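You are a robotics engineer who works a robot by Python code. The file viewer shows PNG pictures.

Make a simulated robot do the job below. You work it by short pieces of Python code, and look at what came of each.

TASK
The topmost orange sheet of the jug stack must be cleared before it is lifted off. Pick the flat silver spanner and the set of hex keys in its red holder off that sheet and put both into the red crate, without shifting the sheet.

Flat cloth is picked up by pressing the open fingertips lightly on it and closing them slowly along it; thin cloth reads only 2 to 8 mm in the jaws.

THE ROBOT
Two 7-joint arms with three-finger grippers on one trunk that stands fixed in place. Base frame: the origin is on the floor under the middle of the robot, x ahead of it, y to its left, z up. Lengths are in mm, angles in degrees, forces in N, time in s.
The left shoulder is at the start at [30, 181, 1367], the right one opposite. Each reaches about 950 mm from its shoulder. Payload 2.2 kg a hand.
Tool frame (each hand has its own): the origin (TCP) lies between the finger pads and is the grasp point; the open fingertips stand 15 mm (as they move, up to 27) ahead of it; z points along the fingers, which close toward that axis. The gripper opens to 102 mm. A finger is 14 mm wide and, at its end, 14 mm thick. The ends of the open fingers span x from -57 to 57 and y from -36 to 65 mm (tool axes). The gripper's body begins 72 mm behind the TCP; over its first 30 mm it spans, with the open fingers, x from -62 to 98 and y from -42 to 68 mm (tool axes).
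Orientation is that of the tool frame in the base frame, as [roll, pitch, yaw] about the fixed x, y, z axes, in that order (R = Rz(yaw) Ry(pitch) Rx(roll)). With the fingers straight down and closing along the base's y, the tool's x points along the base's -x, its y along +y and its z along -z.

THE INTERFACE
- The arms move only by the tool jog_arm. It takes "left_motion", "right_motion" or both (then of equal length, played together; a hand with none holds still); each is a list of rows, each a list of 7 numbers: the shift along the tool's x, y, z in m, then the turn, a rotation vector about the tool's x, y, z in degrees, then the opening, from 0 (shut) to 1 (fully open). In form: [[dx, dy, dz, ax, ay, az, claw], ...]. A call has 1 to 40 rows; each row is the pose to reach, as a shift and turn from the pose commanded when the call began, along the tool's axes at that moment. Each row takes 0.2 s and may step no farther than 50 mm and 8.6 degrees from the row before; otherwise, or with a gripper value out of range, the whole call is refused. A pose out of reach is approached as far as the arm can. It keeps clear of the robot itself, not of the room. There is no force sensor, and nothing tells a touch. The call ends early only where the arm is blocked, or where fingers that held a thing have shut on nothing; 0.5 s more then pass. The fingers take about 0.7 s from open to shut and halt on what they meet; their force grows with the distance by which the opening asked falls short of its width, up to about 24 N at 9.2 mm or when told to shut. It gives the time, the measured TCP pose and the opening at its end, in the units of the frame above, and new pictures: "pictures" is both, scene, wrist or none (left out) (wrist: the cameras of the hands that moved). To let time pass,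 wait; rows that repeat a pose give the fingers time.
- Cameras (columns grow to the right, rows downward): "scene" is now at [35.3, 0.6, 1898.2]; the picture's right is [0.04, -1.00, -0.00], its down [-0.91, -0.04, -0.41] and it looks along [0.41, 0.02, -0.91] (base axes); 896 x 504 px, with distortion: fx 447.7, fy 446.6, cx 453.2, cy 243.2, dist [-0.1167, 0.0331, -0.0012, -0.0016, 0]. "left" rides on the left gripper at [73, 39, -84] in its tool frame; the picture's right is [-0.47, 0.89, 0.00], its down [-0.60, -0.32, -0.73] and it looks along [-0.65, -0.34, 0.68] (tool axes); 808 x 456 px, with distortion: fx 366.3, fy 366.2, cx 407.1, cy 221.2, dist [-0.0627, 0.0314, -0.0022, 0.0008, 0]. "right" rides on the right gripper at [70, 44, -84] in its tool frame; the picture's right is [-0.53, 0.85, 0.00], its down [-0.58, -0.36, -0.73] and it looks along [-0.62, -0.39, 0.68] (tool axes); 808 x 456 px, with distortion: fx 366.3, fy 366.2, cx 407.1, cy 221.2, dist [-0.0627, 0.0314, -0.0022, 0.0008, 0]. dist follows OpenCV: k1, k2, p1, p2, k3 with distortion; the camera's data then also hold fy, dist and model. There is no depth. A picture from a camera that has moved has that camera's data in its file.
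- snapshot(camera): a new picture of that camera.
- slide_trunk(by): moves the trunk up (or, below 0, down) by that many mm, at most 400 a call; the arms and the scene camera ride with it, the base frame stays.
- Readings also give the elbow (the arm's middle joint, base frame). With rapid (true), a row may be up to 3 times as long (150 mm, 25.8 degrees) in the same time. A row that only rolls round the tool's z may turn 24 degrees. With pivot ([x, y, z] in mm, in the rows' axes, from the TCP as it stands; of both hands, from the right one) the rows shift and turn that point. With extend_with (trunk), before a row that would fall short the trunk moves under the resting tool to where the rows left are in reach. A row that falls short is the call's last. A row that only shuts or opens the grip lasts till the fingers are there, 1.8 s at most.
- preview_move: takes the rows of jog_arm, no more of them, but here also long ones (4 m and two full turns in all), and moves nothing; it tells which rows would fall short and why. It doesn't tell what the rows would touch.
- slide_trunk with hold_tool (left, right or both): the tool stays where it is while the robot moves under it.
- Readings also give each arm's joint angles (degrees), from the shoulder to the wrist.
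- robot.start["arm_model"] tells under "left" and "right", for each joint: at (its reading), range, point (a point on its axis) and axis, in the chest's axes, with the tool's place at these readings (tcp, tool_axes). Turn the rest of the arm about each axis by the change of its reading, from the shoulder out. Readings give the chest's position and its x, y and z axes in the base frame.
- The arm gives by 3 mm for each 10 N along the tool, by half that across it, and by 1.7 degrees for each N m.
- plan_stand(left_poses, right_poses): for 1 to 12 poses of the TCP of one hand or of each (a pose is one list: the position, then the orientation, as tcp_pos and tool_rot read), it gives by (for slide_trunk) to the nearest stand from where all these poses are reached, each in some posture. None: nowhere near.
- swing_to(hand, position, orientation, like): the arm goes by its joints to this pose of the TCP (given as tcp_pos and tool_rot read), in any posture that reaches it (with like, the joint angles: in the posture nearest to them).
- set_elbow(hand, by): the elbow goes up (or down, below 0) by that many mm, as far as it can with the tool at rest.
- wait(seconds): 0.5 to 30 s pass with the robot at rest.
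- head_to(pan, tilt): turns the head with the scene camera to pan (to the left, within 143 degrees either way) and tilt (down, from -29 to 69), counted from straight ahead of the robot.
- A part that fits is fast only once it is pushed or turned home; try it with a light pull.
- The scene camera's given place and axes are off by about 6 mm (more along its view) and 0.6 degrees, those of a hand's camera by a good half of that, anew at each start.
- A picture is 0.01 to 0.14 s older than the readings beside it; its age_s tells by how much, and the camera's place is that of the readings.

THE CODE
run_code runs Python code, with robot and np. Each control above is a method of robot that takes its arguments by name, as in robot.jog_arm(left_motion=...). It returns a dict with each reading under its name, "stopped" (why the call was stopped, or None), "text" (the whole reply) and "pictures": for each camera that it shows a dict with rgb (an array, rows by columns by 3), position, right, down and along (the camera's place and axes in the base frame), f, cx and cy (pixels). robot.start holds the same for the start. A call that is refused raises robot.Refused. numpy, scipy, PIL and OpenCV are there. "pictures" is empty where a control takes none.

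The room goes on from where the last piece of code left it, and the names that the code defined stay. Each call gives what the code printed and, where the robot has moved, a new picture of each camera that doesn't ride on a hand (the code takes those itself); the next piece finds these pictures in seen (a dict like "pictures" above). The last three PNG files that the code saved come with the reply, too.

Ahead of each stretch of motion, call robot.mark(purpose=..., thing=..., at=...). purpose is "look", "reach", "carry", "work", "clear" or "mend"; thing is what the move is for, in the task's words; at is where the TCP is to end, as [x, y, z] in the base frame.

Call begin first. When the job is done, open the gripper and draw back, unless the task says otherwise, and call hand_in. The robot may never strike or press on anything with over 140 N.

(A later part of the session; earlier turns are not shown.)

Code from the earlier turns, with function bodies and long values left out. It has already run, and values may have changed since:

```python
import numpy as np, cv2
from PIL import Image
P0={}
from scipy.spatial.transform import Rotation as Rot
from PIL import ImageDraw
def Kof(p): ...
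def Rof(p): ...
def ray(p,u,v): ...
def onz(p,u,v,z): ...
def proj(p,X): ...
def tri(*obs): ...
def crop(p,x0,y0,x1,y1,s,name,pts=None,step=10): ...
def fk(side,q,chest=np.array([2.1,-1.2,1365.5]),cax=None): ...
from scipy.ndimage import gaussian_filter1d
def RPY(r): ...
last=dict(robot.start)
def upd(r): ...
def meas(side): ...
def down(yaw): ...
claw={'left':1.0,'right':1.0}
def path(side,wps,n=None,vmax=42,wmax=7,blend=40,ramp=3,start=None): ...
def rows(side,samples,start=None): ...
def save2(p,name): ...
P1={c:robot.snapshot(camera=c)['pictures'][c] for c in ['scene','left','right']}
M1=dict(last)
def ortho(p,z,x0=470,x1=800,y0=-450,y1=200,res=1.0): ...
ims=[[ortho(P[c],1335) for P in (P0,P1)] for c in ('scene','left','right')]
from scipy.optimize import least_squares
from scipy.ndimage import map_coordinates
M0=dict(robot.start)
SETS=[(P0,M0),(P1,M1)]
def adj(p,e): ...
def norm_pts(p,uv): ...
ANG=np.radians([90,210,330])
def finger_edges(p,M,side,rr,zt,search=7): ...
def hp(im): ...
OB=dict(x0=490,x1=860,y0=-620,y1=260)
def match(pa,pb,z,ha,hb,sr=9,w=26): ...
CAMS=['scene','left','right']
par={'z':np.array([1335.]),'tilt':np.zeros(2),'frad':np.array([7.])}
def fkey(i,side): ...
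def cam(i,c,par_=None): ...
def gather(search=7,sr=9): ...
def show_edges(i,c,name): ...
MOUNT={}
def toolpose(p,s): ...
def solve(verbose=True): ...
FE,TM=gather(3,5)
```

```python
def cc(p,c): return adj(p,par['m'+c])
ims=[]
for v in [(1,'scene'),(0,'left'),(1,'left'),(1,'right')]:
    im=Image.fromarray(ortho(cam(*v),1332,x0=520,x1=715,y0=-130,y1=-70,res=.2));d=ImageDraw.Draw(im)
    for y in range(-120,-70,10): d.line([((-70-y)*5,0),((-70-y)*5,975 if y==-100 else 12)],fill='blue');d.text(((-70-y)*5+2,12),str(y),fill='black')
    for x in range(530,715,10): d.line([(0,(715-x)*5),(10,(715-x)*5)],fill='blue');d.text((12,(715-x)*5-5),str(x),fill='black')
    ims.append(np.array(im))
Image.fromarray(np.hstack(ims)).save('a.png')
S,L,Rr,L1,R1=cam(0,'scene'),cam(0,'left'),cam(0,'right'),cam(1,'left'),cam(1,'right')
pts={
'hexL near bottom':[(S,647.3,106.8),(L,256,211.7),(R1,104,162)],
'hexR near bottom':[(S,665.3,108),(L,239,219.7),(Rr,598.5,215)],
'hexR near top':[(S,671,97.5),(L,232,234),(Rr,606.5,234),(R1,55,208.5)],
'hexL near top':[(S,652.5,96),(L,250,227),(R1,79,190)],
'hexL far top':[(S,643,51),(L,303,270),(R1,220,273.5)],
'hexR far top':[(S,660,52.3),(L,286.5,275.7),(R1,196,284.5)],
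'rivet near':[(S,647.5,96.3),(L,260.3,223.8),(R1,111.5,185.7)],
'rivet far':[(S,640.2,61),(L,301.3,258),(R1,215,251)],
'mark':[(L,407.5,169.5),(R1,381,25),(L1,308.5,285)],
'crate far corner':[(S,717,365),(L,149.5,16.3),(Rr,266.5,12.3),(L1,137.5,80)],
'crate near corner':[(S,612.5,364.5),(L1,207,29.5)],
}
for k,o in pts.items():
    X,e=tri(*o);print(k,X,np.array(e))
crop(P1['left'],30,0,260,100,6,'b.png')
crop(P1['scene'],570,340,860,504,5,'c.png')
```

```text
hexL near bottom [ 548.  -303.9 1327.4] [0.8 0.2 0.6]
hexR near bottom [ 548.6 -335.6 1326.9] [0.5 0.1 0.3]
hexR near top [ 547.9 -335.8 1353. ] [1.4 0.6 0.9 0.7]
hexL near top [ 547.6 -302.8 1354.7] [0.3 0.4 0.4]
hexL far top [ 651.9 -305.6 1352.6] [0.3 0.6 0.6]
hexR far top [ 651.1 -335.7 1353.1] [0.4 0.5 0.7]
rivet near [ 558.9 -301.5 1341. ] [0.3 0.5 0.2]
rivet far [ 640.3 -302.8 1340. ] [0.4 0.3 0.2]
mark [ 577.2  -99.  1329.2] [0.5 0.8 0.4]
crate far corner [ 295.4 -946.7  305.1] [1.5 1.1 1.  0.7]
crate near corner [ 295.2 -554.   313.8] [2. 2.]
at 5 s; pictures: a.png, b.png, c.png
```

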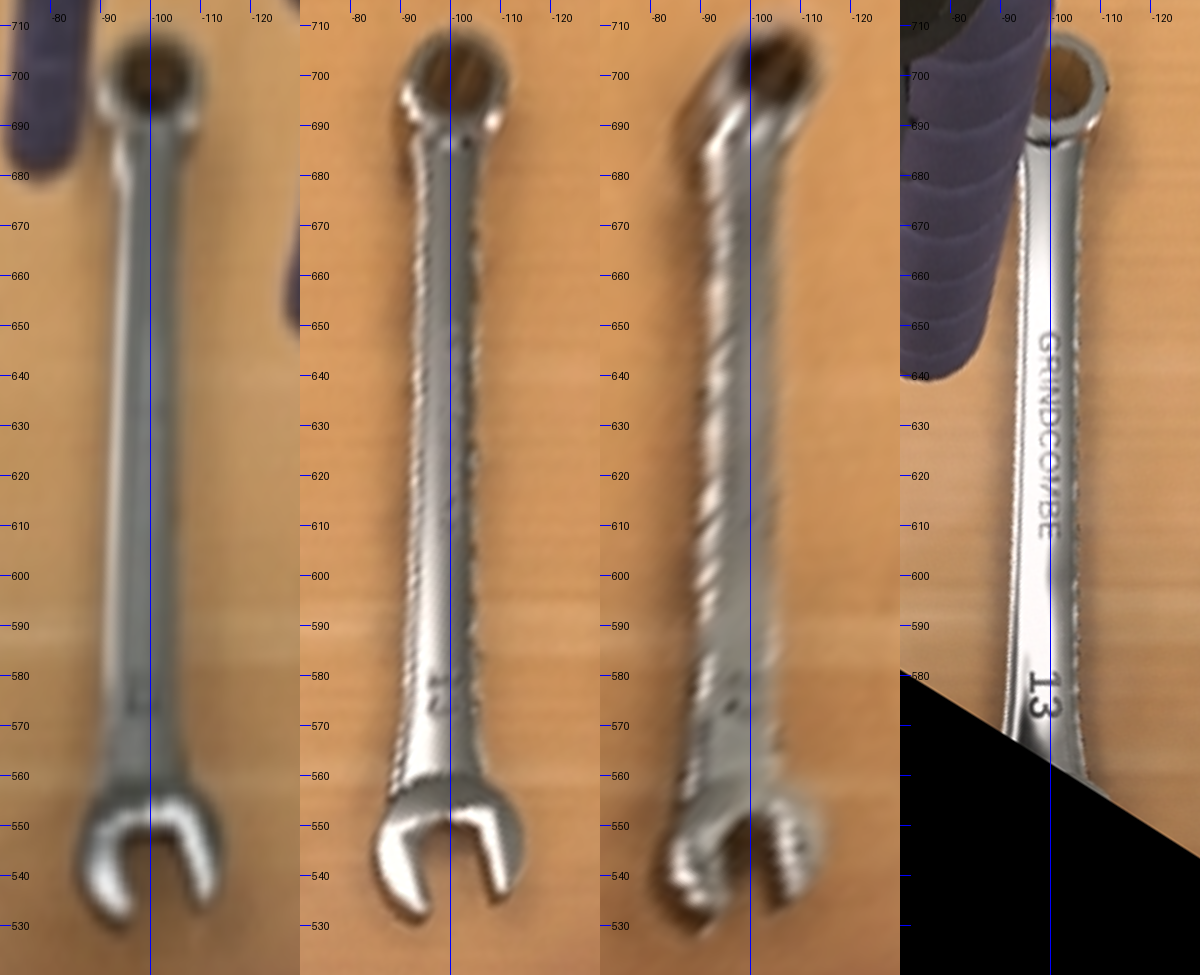

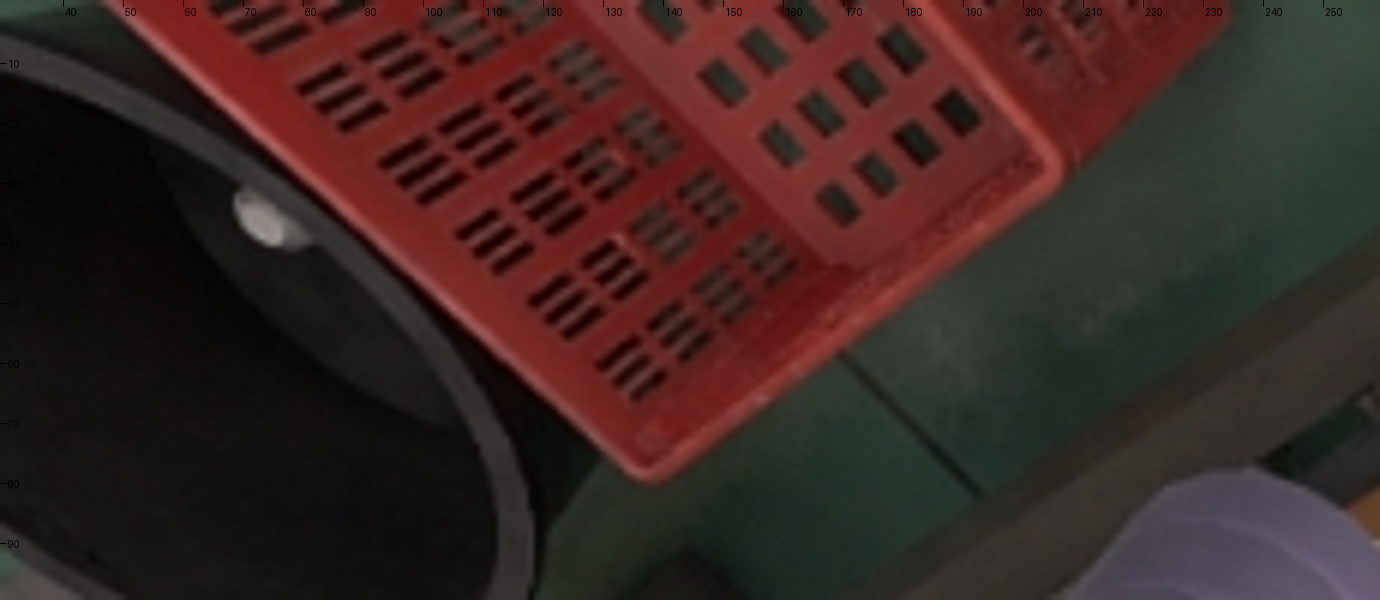

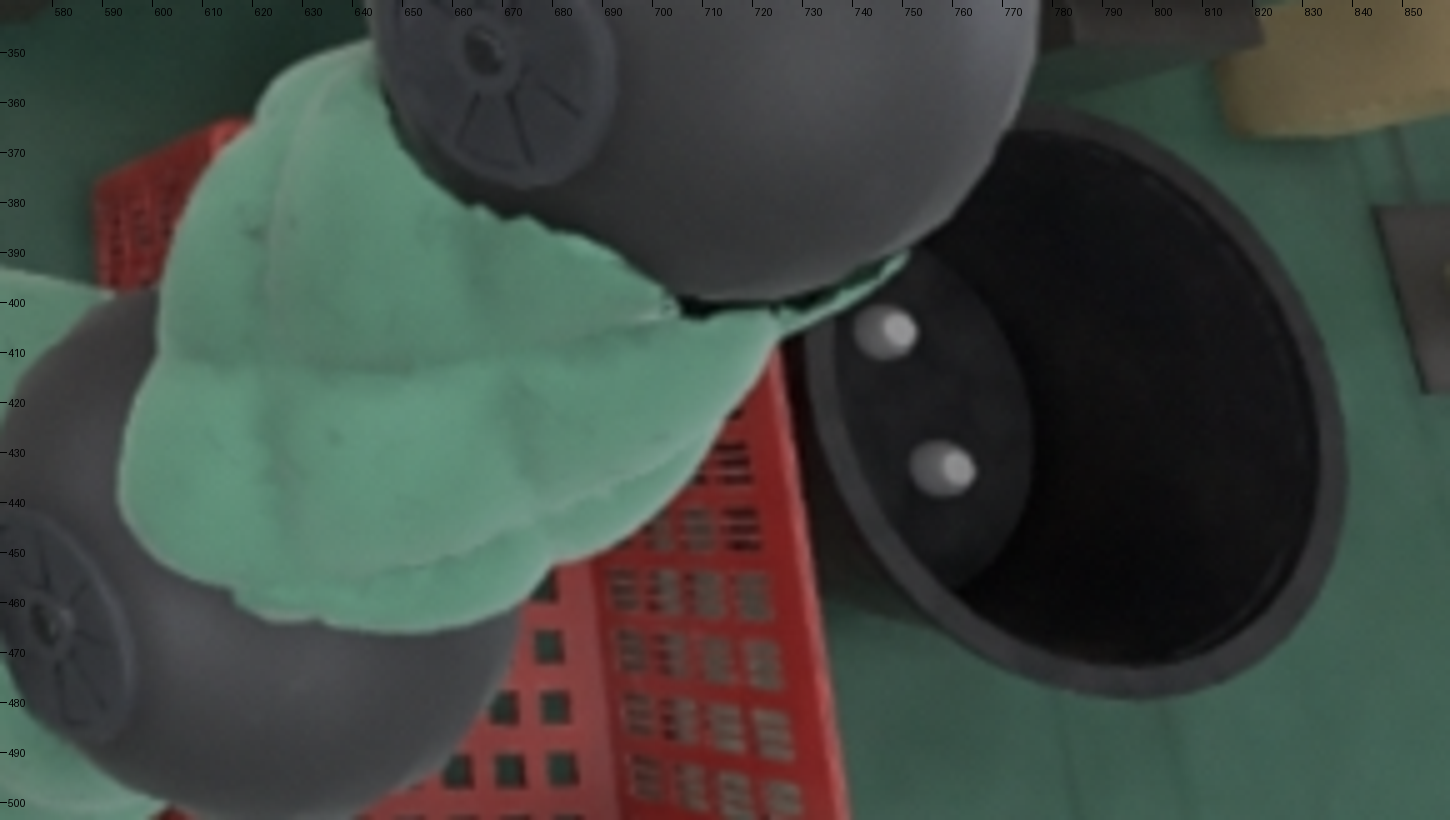

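```python
def toolortho(i,c,side,xoff,name=None):
    p=cam(i,c);T,Rt=toolpose(adj(SETS[i][0][side],par[f'n{i}{side}']),side)
    ys=np.arange(0,90,.15);zs=np.arange(-95,35,.15);Z,Y=np.meshgrid(zs,ys,indexing='ij')
    W=np.stack([np.full(Y.size,xoff),Y.ravel(),Z.ravel()],1)@Rt.T+T
    uv=proj(p,W).astype(np.float32).reshape(*Y.shape,2)
    im=cv2.remap(p['rgb'],uv[...,0],uv[...,1],cv2.INTER_CUBIC);im=Image.fromarray((255*(im/255.)**.55).astype(np.uint8));d=ImageDraw.Draw(im)
    for y in range(10,90,10): d.line([(y/.15,0),(y/.15,900)],fill='cyan');d.text((y/.15+2,2),str(y),fill='red')
    for z in range(-90,35,10): d.line([(0,(z+95)/.15),(600,(z+95)/.15)],fill='cyan');d.text((2,(z+95)/.15),str(z),fill='red')
    return np.array(im)
Image.fromarray(np.hstack([toolortho(0,'right','right',8),toolortho(1,'right','right',8)])).save('a.png')
```

```text
at 5 s; pictures: a.png
```

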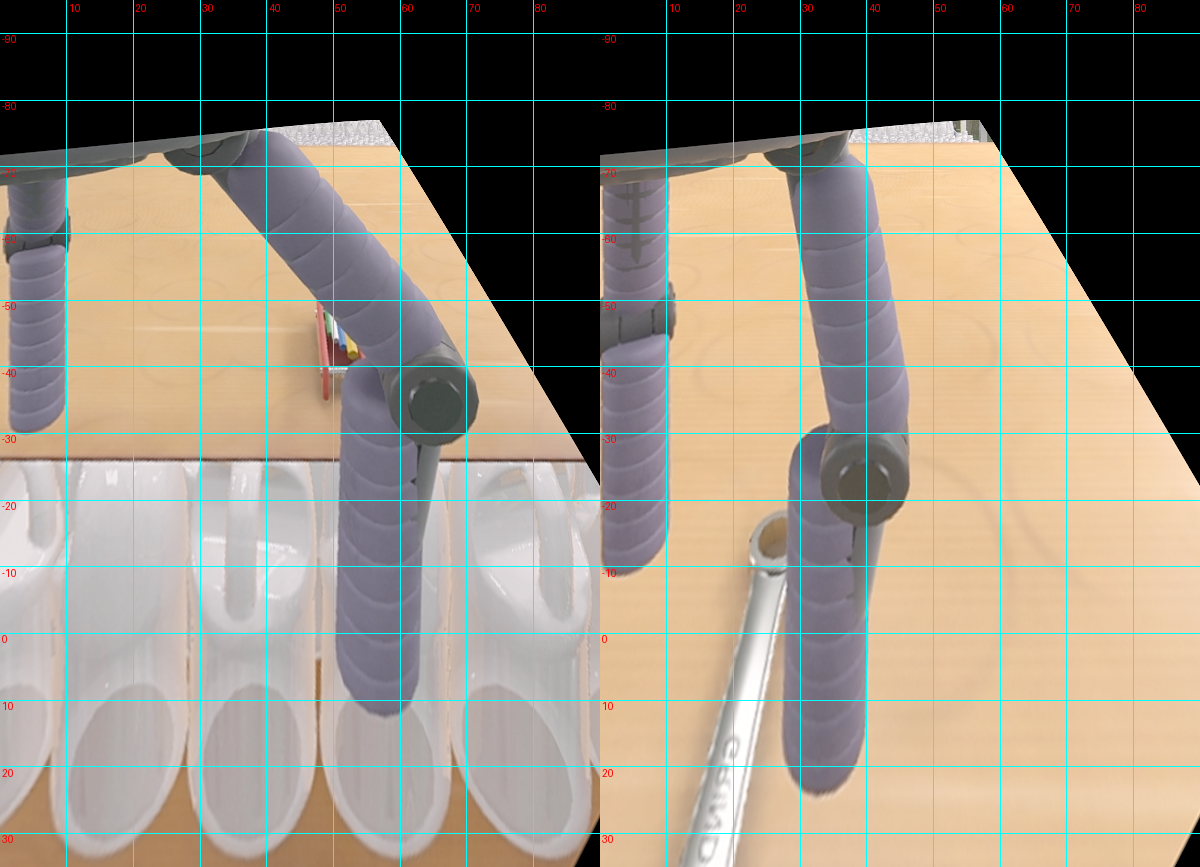

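```python
def precise(side='right'):
    p=robot.snapshot(camera=side)['pictures'][side];T,Rt=toolpose(p,side);return T,Rot.from_matrix(Rt)
def report():
    T,R=precise()
    with np.printoptions(precision=2): print('tcp',T,R.as_euler('xyz',degrees=True),'read',last['right_tcp_pos'],last['right_tool_rot'],'open',last['right_opening'],'q',last['right_joint angles'],'trunk',last['trunk travel left (down, up)'],'stopped',last['stopped'])
def shots(): return {c:robot.snapshot(camera=c)['pictures'][c] for c in CAMS}
report()
st=precise()
robot.mark(purpose='reach',thing='flat silver spanner',at=[612,-103.6,1354.5])
sm=path('right',[(np.array([612,-103.6,1360.]),down(-0.7),0.5)],vmax=22,ramp=2,start=st)
r=upd(robot.jog_arm(right_motion=rows('right',sm,st)));report()
P2=shots();SETS.append((P2,dict(last)))
save2(P2['right'],'a.png');crop(P2['left'],250,240,380,360,7,'b.png')
FE,TM=gather(3,5);solve()
print(toolpose(adj(P2['right'],par['n2right']),'right')[0])
```

```text
tcp [ 602.66  -99.96 1431.02] [-179.81    0.22 -179.82] read [602.6, -100.0, 1431.1] [-179.8, 0.3, -179.9] open 48.3 q [-17.4, 30.2, 12.2, 57.9, -19.4, 85.8, 19.6] trunk [-451.0, 89.0] stopped None
tcp [ 613.52 -104.23 1360.32] [179.79   0.15 179.23] read [613.4, -104.3, 1360.6] [179.8, 0.0, 179.3] open 48.3 q [-14.4, 30.6, 16.5, 61.8, -19.8, 76.9, 20.6] trunk [-451.0, 89.0] stopped None
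z [1326.22] +- [2.36]
tilt [0.05 1.01] +- [0.77 0.8 ]
frad [6.85] +- [0.03]
mscene [0.28 0.55 8.18 0.04 0.29 0.45] +- [0.5  1.06 2.16 0.05 0.05 0.04]
mleft [-1.26 -0.2  -1.17  0.15  0.19  0.26] +- [0.12 1.72 1.6  0.05 0.04 0.04]
mright [-1.86 -0.09 -2.59  0.28  0.28 -0.05] +- [0.11 1.72 1.61 0.06 0.04 0.04]
n0scene [-0.11 -0.01  0.15  0.    0.01  0.  ] +- [0.22 0.19 0.2  0.03 0.03 0.02]
fleft13 [58.13 14.92] +- [0.1  2.34]
fright12 [58.18 15.4 ] +- [0.14 2.37]
n0left [ 0.38  0.6  -0.15 -0.01  0.02  0.06] +- [0.21 0.27 0.22 0.03 0.03 0.03]
n0right [-0.38 -0.03 -0.04  0.01 -0.01 -0.02] +- [0.31 0.23 0.23 0.03 0.03 0.03]
n1scene [ 0.07 -0.   -0.11 -0.   -0.01  0.01] +- [0.21 0.19 0.19 0.03 0.03 0.02]
fright6 [32.51 27.3 ] +- [0.07 2.37]
n1left [-0.2   0.12  0.19  0.01  0.01 -0.03] +- [0.21 0.2  0.21 0.03 0.03 0.03]
n1right [ 0.06  0.17 -0.05 -0.05  0.02  0.04] +- [0.17 0.24 0.18 0.04 0.03 0.03]
n2scene [ 0.04  0.02 -0.03 -0.    0.   -0.01] +- [0.21 0.19 0.19 0.03 0.03 0.02]
n2left [ 0.11 -0.21  0.29 -0.03 -0.01 -0.02] +- [0.2  0.21 0.22 0.03 0.03 0.03]
n2right [-0.02 -0.92 -0.18  0.07 -0.01 -0.03] +- [0.18 0.29 0.2  0.04 0.03 0.03]
{('F', 0, 'scene', 'left'): 0.61, ('F', 0, 'scene', 'right'): 1.13, ('F', 0, 'left', 'left'): 0.3, ('F', 0, 'right', 'right'): 0.27, ('F', 1, 'scene', 'left'): 0.2, ('F', 1, 'scene', 'right'): 0.35, ('F', 1, 'left', 'left'): 0.28, ('F', 1, 'left', 'right'): 0.24, ('F', 1, 'right', 'right'): 0.26, ('F', 2, 'scene', 'left'): 0.2, ('F', 2, 'scene', 'right'): 0.43, ('F', 2, 'left', 'left'): 0.27, ('F', 2, 'left', 'right'): 0.32, ('F', 2, 'right', 'right'): 0.28, ('T', (0, 'scene'), (0, 'left')): 0.36, ('T', (0, 'scene'), (0, 'right')): 0.38, ('T', (0, 'scene'), (1, 'scene')): 0.24, ('T', (0, 'scene'), (1, 'left')): 0.24, ('T', (0, 'scene'), (1, 'right')):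 0.34, ('T', (0, 'scene'), (2, 'scene')): 0.3, ('T', (0, 'scene'), (2, 'left')): 0.29, ('T', (0, 'scene'), (2, 'right')): 0.29, ('T', (0, 'left'), (0, 'right')): 0.33, ('T', (0, 'left'), (1, 'scene')): 0.31, ('T', (0, 'left'), (1, 'left')): 0.23, ('T', (0, 'left'), (1, 'right')): 0.29, ('T', (0, 'left'), (2, 'scene')): 0.29, ('T', (0, 'left'), (2, 'left')): 0.31, ('T', (0, 'left'), (2, 'right')): 0.4, ('T', (0, 'right'), (1, 'right')): 0.3, ('T', (0, 'right'), (2, 'right')): 0.16, ('T', (1, 'scene'), (1, 'left')): 0.29, ('T', (1, 'scene'), (1, 'right')): 0.21, ('T', (1, 'scene'), (2, 'scene')): 0.24, ('T', (1, 'scene'), (2, 'left')): 0.27, ('T', (1, 'scene'), (2, 'right')): 0.29, ('T', (1, 'left'), (1, 'right')): 0.24, ('T', (1, 'left'), (2, 'scene')): 0.3, ('T', (1, 'left'), (2, 'left')): 0.58, ('T', (1, 'left'), (2, 'right')): 0.18, ('T', (1, 'right'), (2, 'scene')): 0.18, ('T', (1, 'right'), (2, 'left')): 0.33, ('T', (1, 'right'), (2, 'right')): 0.37, ('T', (2, 'scene'), (2, 'left')): 0.29, ('T', (2, 'scene'), (2, 'right')): 0.27, ('T', (2, 'left'), (2, 'right')): 0.25, 'prior': 0.81}
[ 612.8 -103.8 1359.7]
at 6 s; pictures: scene, a.png, b.png
```

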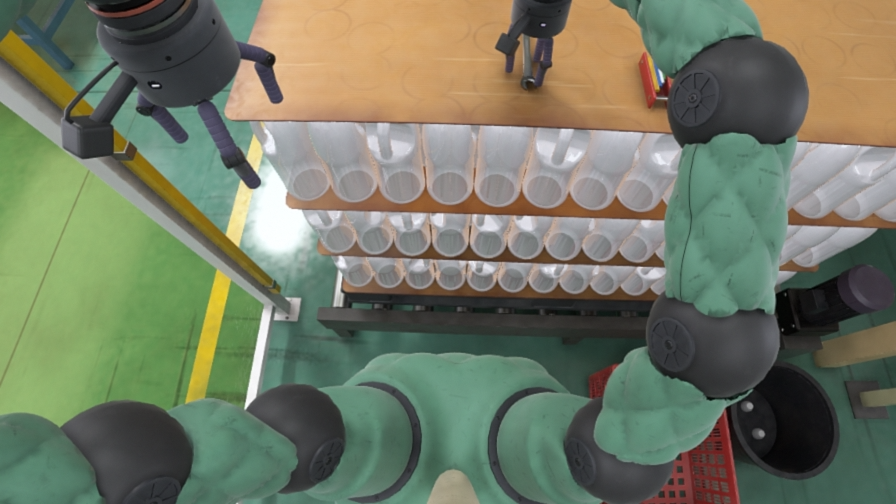

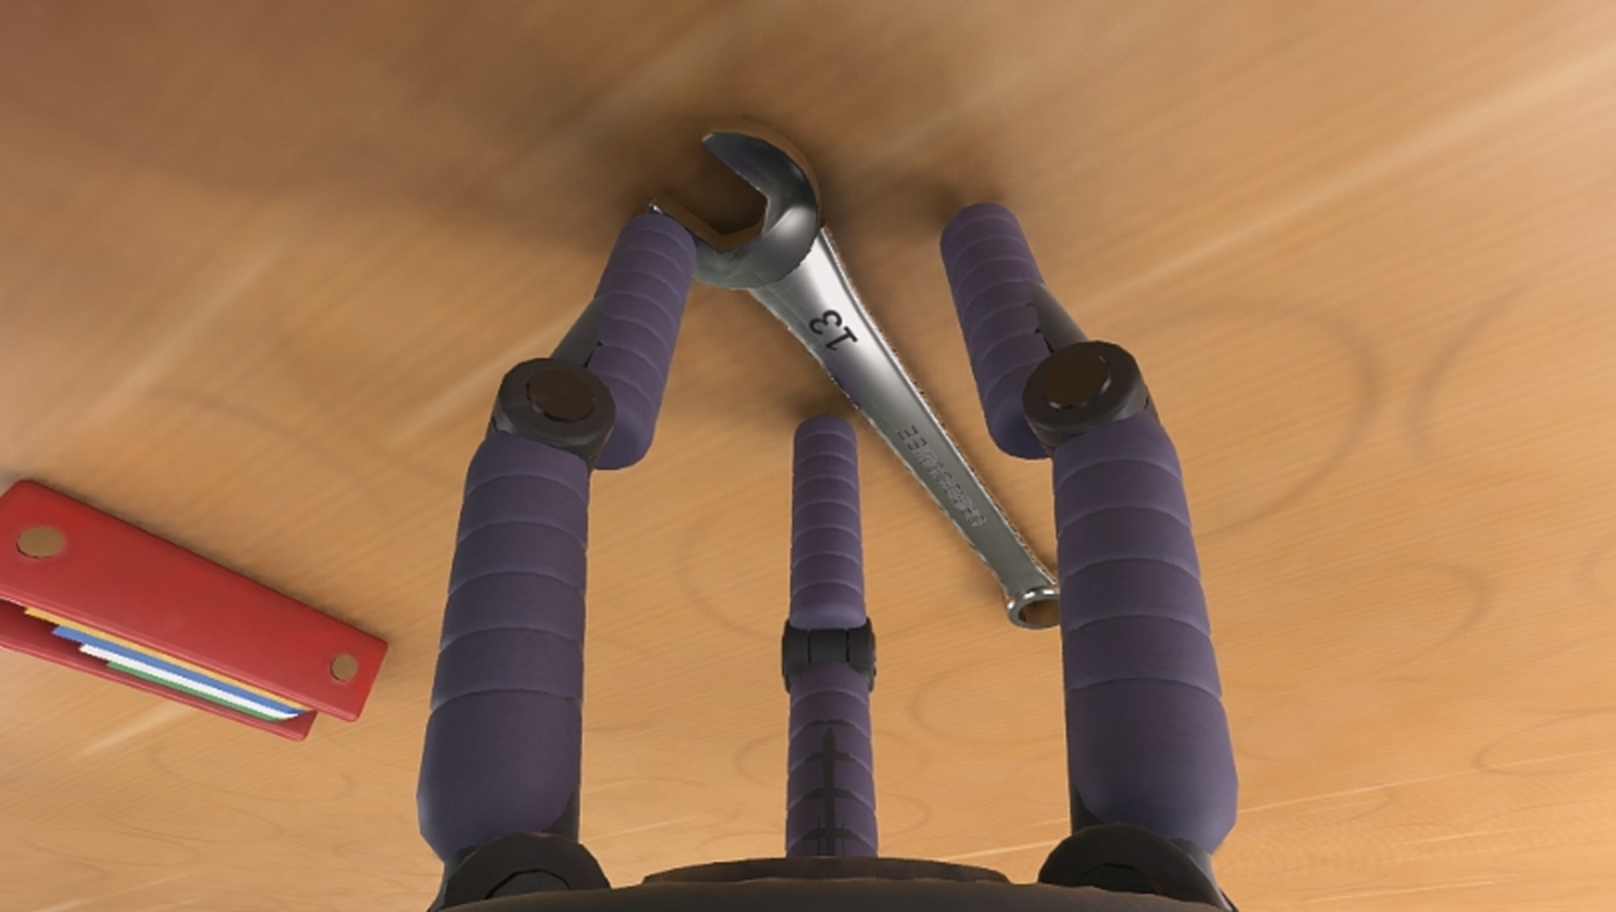

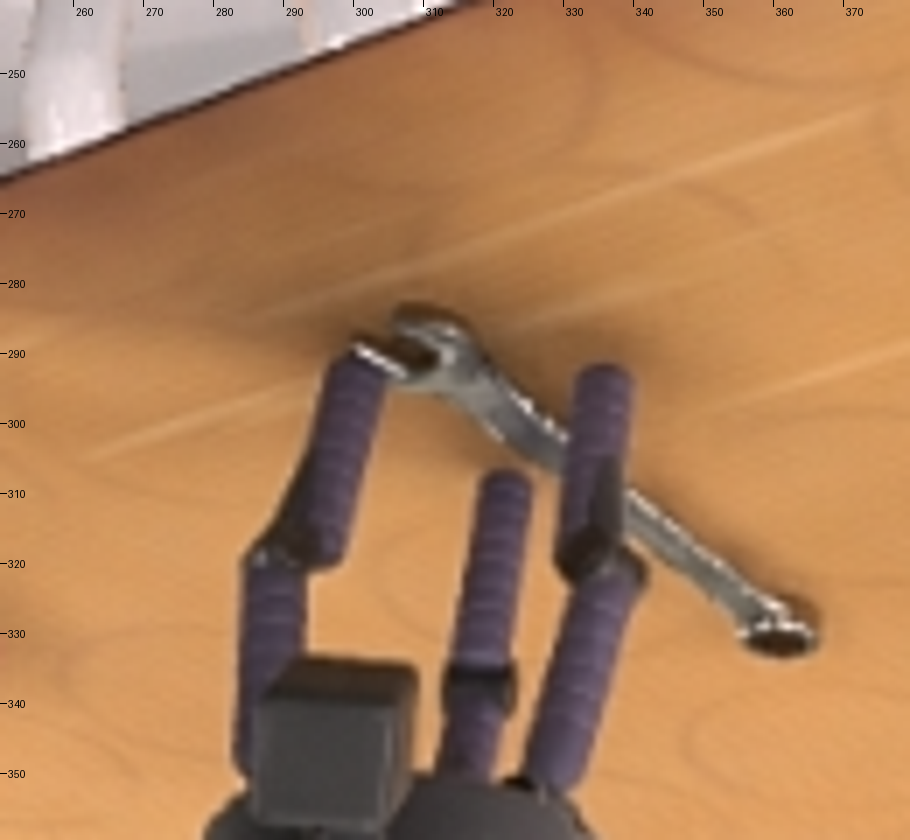

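```python
P3=shots()
def strip(ps,z,x0,x1,y0,y1,name,marks=(),s=4):
    ims=[]
    for p in ps:
        im=Image.fromarray(ortho(p,z,x0=x0,x1=x1,y0=y0,y1=y1,res=1/s));d=ImageDraw.Draw(im)
        for y in range(y0//10*10+10,y1,10): d.line([((y1-y)*s,0),((y1-y)*s,2000 if y%50==0 else 12)],fill='blue');d.text(((y1-y)*s+2,12),str(y),fill='black')
        for x in range(x0//10*10+10,x1,10): d.line([(0,(x1-x)*s),(10,(x1-x)*s)],fill='blue');d.text((12,(x1-x)*s-5),str(x),fill='black')
        for x,y,rad in marks: d.ellipse([(y1-y-rad)*s,(x1-x-rad)*s,(y1-y+rad)*s,(x1-x+rad)*s],outline='cyan')
        ims.append(np.array(im))
    Image.fromarray(np.hstack(ims)).save(name)
T,Rt=toolpose(adj(P2['right'],par['n2right']),'right')
mk=[(*(T+Rt@[32.5*np.cos(a),32.5*np.sin(a),27.3])[:2],7) for a in ANG]
strip([cam(2,'left'),cam(2,'right'),cc(P3['right'],'right')],1331,550,770,-145,-55,'a.png',mk)
ims=[[ortho(cam(i,c),1326.2) for i in (1,2)] for c in ('scene','left','right')]
Image.fromarray(np.vstack([np.hstack(i) for i in ims])).save('b.png')
report()
```

```text
tcp [ 613.52 -104.23 1360.32] [179.79   0.15 179.23] read [613.4, -104.3, 1360.6] [179.8, 0.0, 179.3] open 48.3 q [-14.4, 30.6, 16.5, 61.8, -19.8, 76.9, 20.6] trunk [-451.0, 89.0] stopped None
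at 6 s; pictures: a.png, b.png
```

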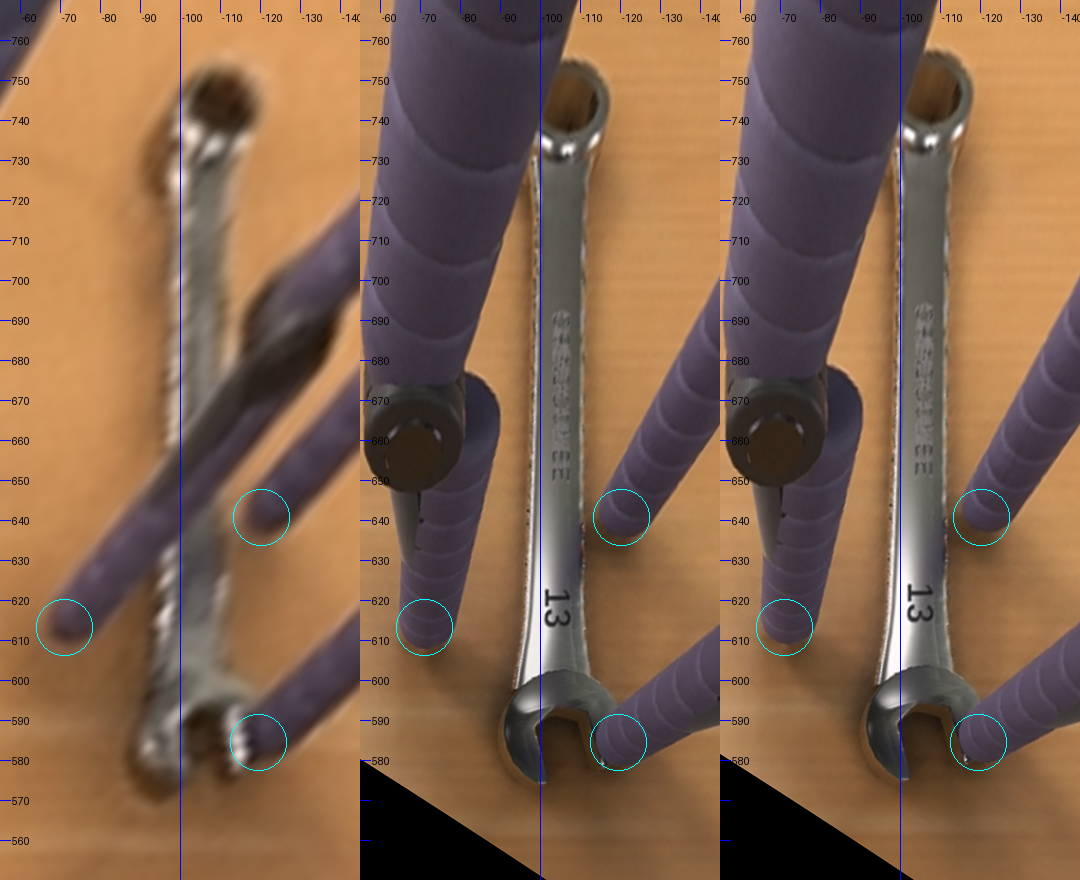

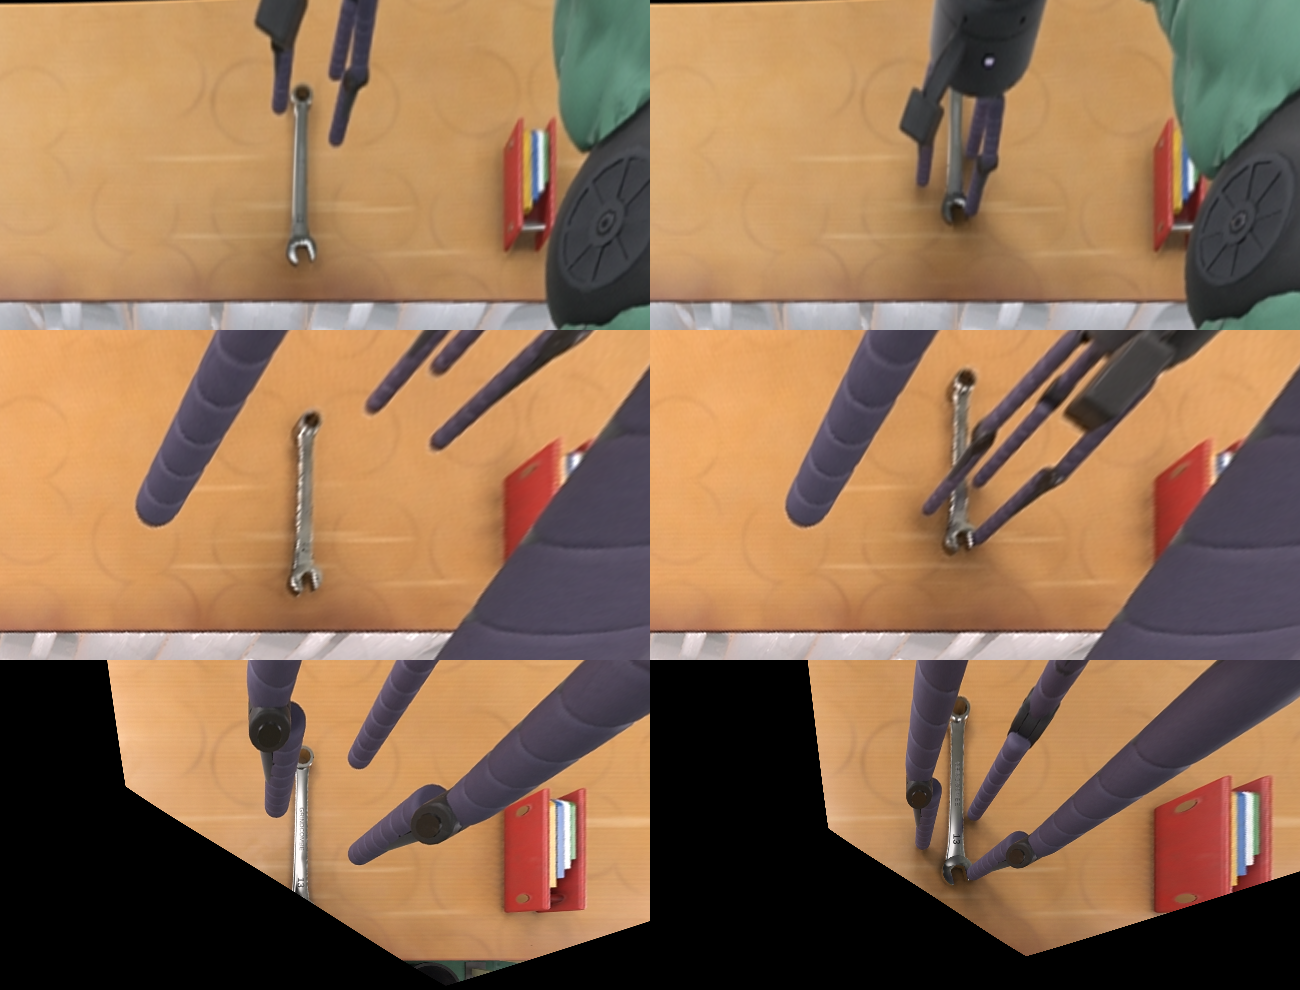

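```python
st=precise()
robot.mark(purpose='reach',thing='flat silver spanner',at=[655,-109.4,1355])
sm=[(np.array(p,float),down(-0.8),0.5) for p in [[615,-104.5,1366],[629,-106.5,1369],[647,-108.8,1368],[654.5,-109.4,1362],[655,-109.4,1357],[655,-109.4,1355.2]]]
r=upd(robot.jog_arm(right_motion=rows('right',sm,st)));report()
P3=shots();SETS.append((P3,dict(last)))
save2(P3['right'],'b.png');crop(P3['left'],270,260,400,380,7,'c.png')
FE,TM=gather(3,5);solve(False)
T,Rt=toolpose(adj(P3['right'],par['n3right']),'right')
with np.printoptions(precision=2):
    print(T,par['z'],par['tilt'],par['fright6'],par['n3right'])
    for a in ANG: print(T+Rt@[32.5*np.cos(a),32.5*np.sin(a),par['fright6'][1]])
mk=[(*(T+Rt@[rr*np.cos(a),rr*np.sin(a),27.3])[:2],7) for a in ANG for rr in (32.5,17.7)]
strip([cam(3,'left'),cam(3,'right')],1330,550,770,-150,-60,'a.png',mk)
```

```text
tcp [ 654.43 -108.04 1355.34] [-179.82   -0.5   179.18] read [656.2, -107.6, 1354.0] [-179.7, -0.5, 179.3] open 48.8 q [-13.0, 40.9, 11.8, 50.8, -19.9, 82.1, 17.5] trunk [-451.0, 89.0] stopped None
[ 654.91 -108.26 1354.8 ] [1326.61] [0.19 1.37] [32.51 27.15] [ 0.09 -0.1   0.75 -0.03 -0.   -0.11]
[ 655.09  -75.89 1327.49]
[ 682.6  -125.   1327.47]
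[ 626.32 -124.27 1327.97]
at 8 s; pictures: scene, b.png, c.png, a.png
```

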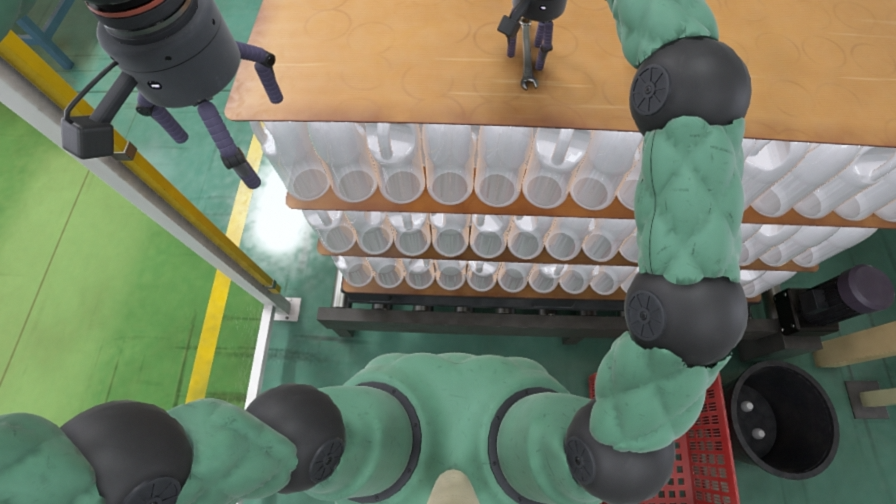

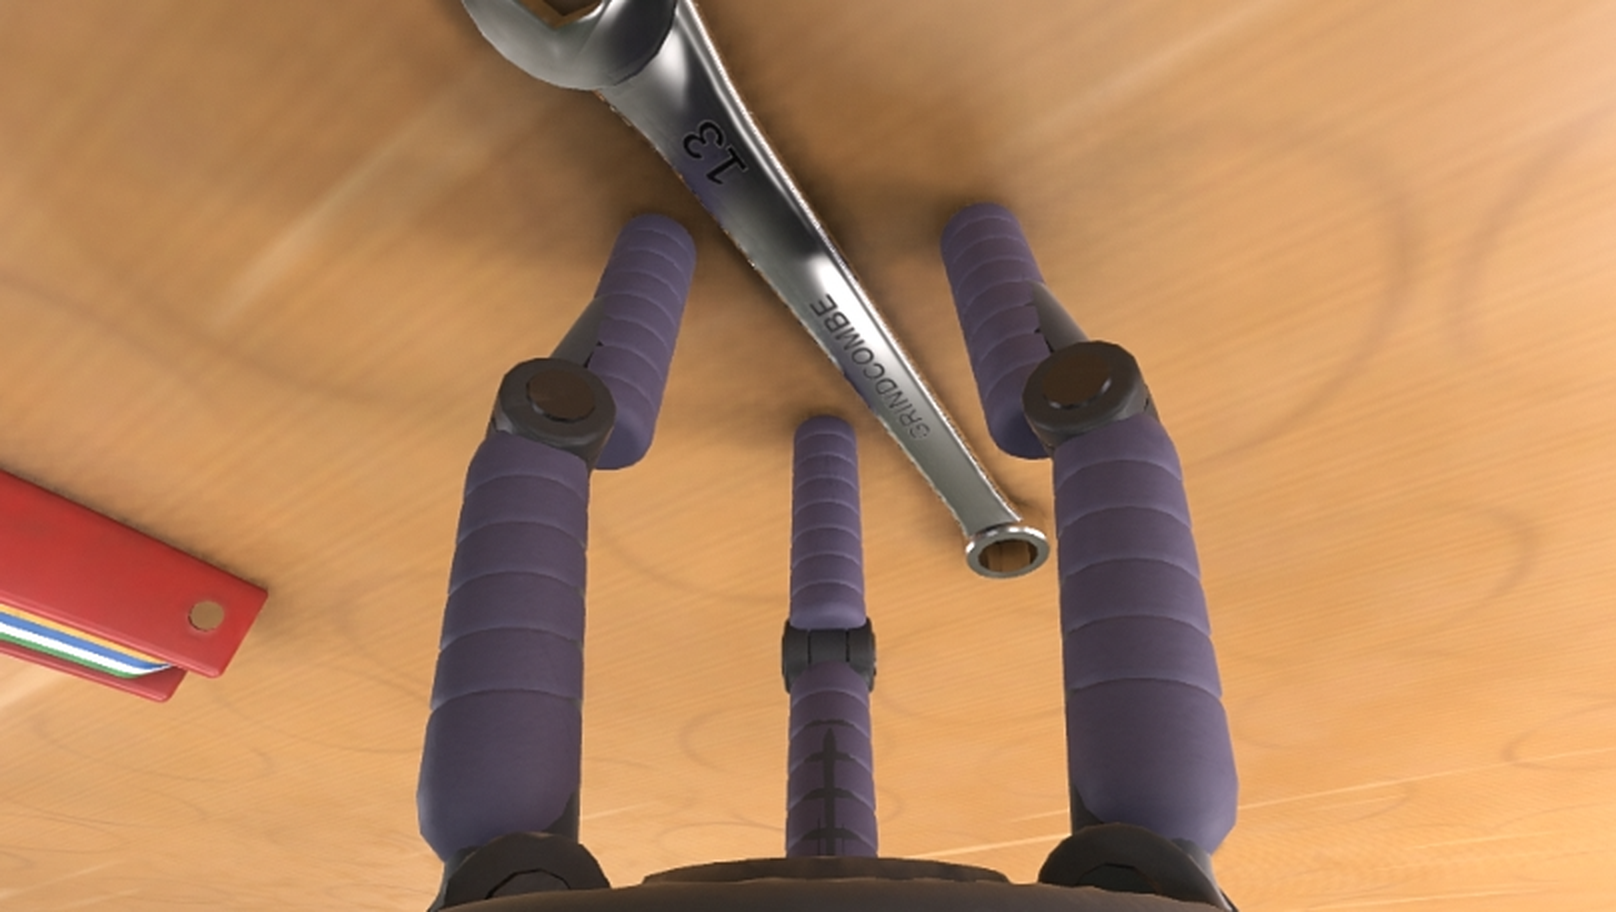

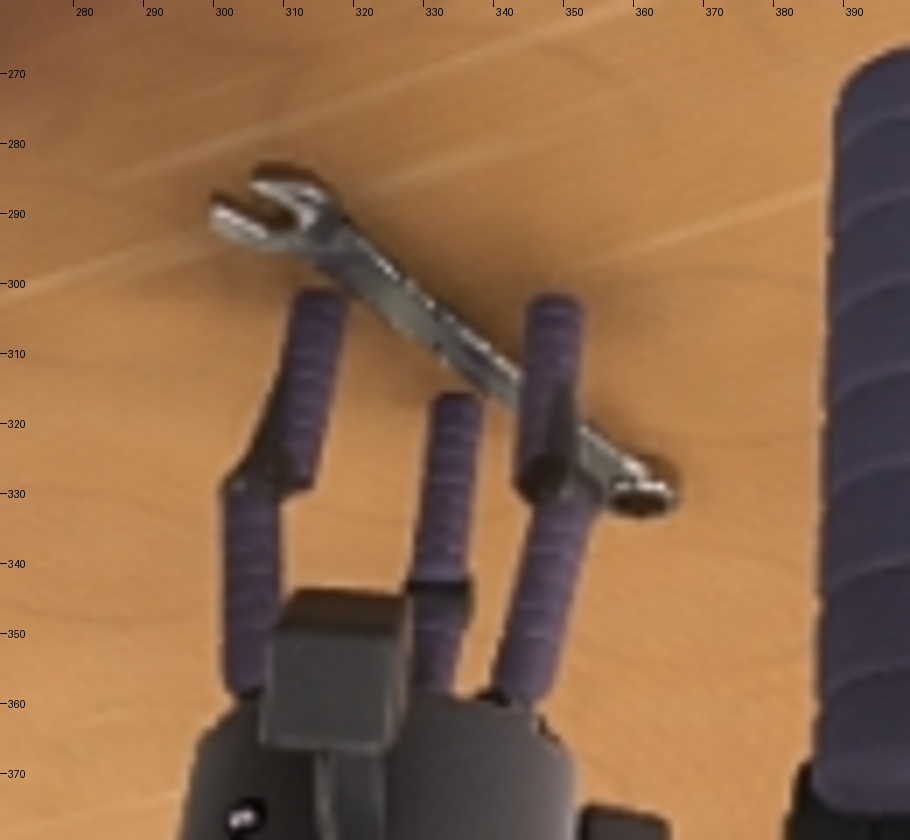

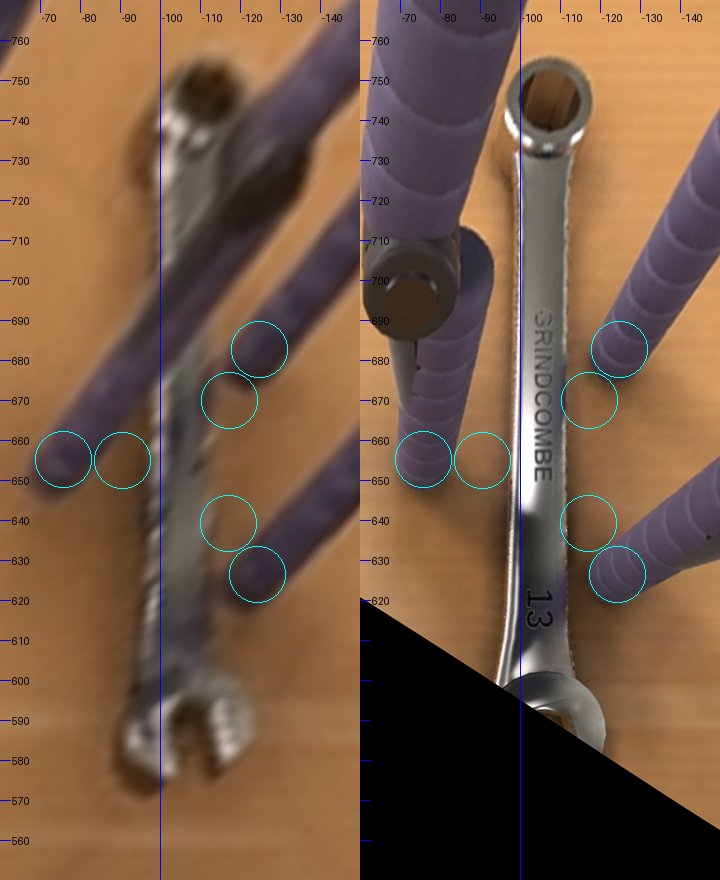

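```python
r=upd(robot.jog_arm(right_motion=[[0,0,0,0,0,0,c] for c in (0.3,0.0)]));claw['right']=0;report()
P4=shots();save2(P4['right'],'a.png');crop(P4['left'],270,260,400,380,7,'b.png')
```

```text
tcp [ 654.01 -108.32 1355.81] [-179.87   -0.49  179.14] read [655.8, -108.0, 1354.5] [-179.7, -0.5, 179.3] open 19.7 q [-13.0, 40.7, 11.9, 50.9, -19.9, 82.1, 17.6] trunk [-451.0, 89.0] stopped None
at 9 s; pictures: scene, a.png, b.png
```

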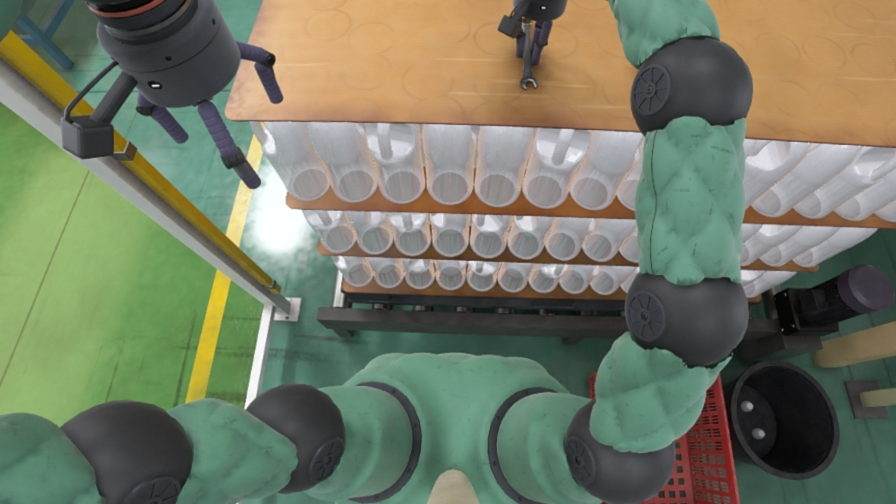

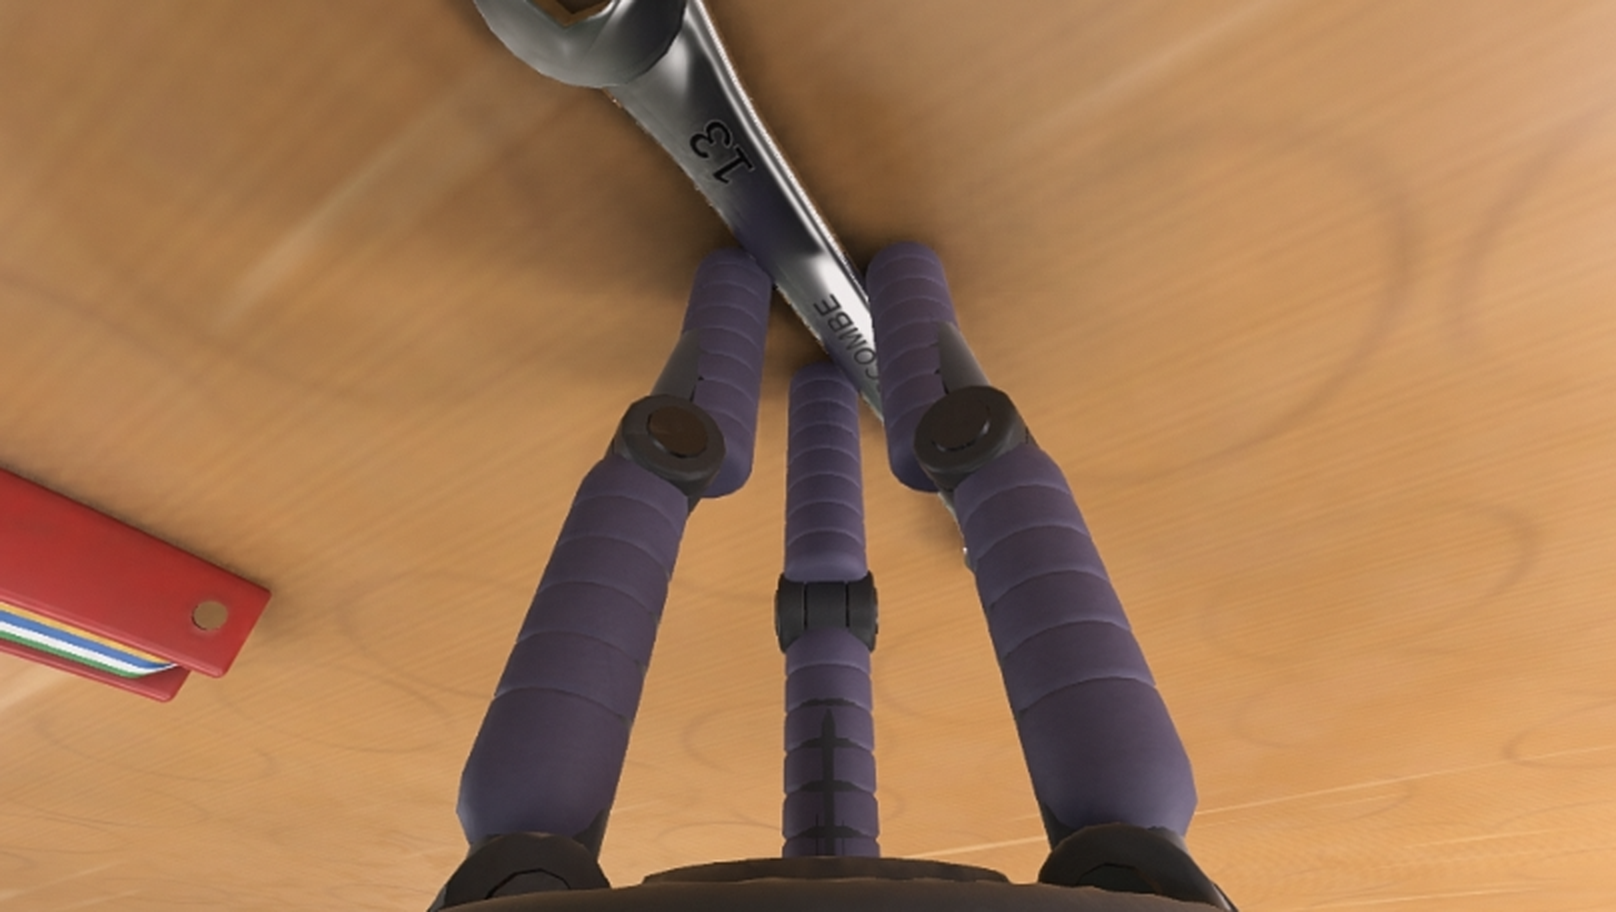

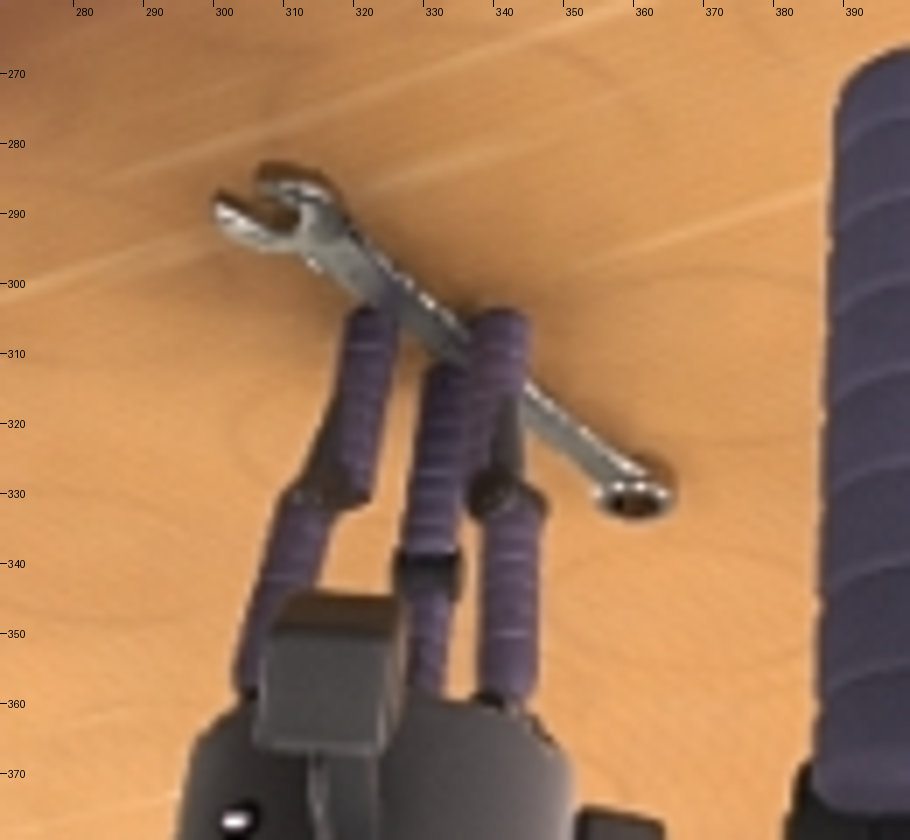

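```python
st=precise()
robot.mark(purpose='carry',thing='flat silver spanner',at=[-30,-660,145])
sm=path('right',[(st[0]+[0,0,60],st[1],0)],vmax=22,ramp=2,start=st)
r=upd(robot.jog_arm(right_motion=rows('right',sm,st)));report()
P5=shots();save2(P5['right'],'a.png');crop(P5['left'],250,260,400,400,6,'b.png')
st=precise()
sm=path('right',[(np.array([570,-200,1450.]),down(0),0),(np.array([290,-530,1440.]),down(0),0),(np.array([60,-690,1250.]),down(0),0),(np.array([-20,-700,900.]),down(0),0)],vmax=45,blend=60,start=st)
print(len(sm));print(np.array([s[0] for s in sm]))
print(robot.preview_move(right_motion=rows('right',sm,st))['text'])
```

```text
tcp [ 654.34 -107.93 1414.59] [-179.82   -0.45  179.11] read [654.0, -109.3, 1413.6] [-179.7, -0.5, 179.3] open 19.7 q [-14.7, 43.0, 6.9, 45.0, -19.5, 90.8, 16.3] trunk [-451.0, 89.0] stopped None
31
[[ 648.8 -114.  1416.8]
 [ 635.4 -128.7 1422.2]
 [ 614.  -152.2 1430.4]
 [ 584.6 -184.8 1439.6]
 [ 555.2 -218.3 1445.3]
 [ 525.9 -252.2 1447.3]
 [ 496.7 -286.4 1447.2]
 [ 467.7 -320.6 1446.3]
 [ 438.6 -354.8 1445.3]
 [ 409.6 -389.1 1444.3]
 [ 380.5 -423.3 1443.1]
 [ 351.3 -457.3 1441.4]
 [ 321.5 -490.6 1437.4]
 [ 290.6 -521.7 1427.7]
 [ 259.3 -548.9 1410.6]
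 [ 228.3 -572.4 1388.2]
 [ 197.7 -594.2 1363.6]
 [ 167.2 -615.4 1338.5]
 [ 136.8 -636.5 1312.9]
 [ 107.2 -656.6 1285.8]
 [  80.2 -674.  1254.5]
 [  59.1 -685.4 1216.7]
 [  44.4 -690.8 1174.7]
 [  33.1 -693.2 1131.3]
 [  22.9 -694.6 1087.5]
 [  12.9 -695.9 1043.8]
 [   2.9 -697.1 1000. ]
 [  -7.1 -698.4  956.3]
 [ -14.3 -699.3  925. ]
 [ -18.6 -699.8  906.3]
 [ -20.  -700.   900. ]]
every row is in reach
at 11 s; pictures: scene, a.png, b.png
```

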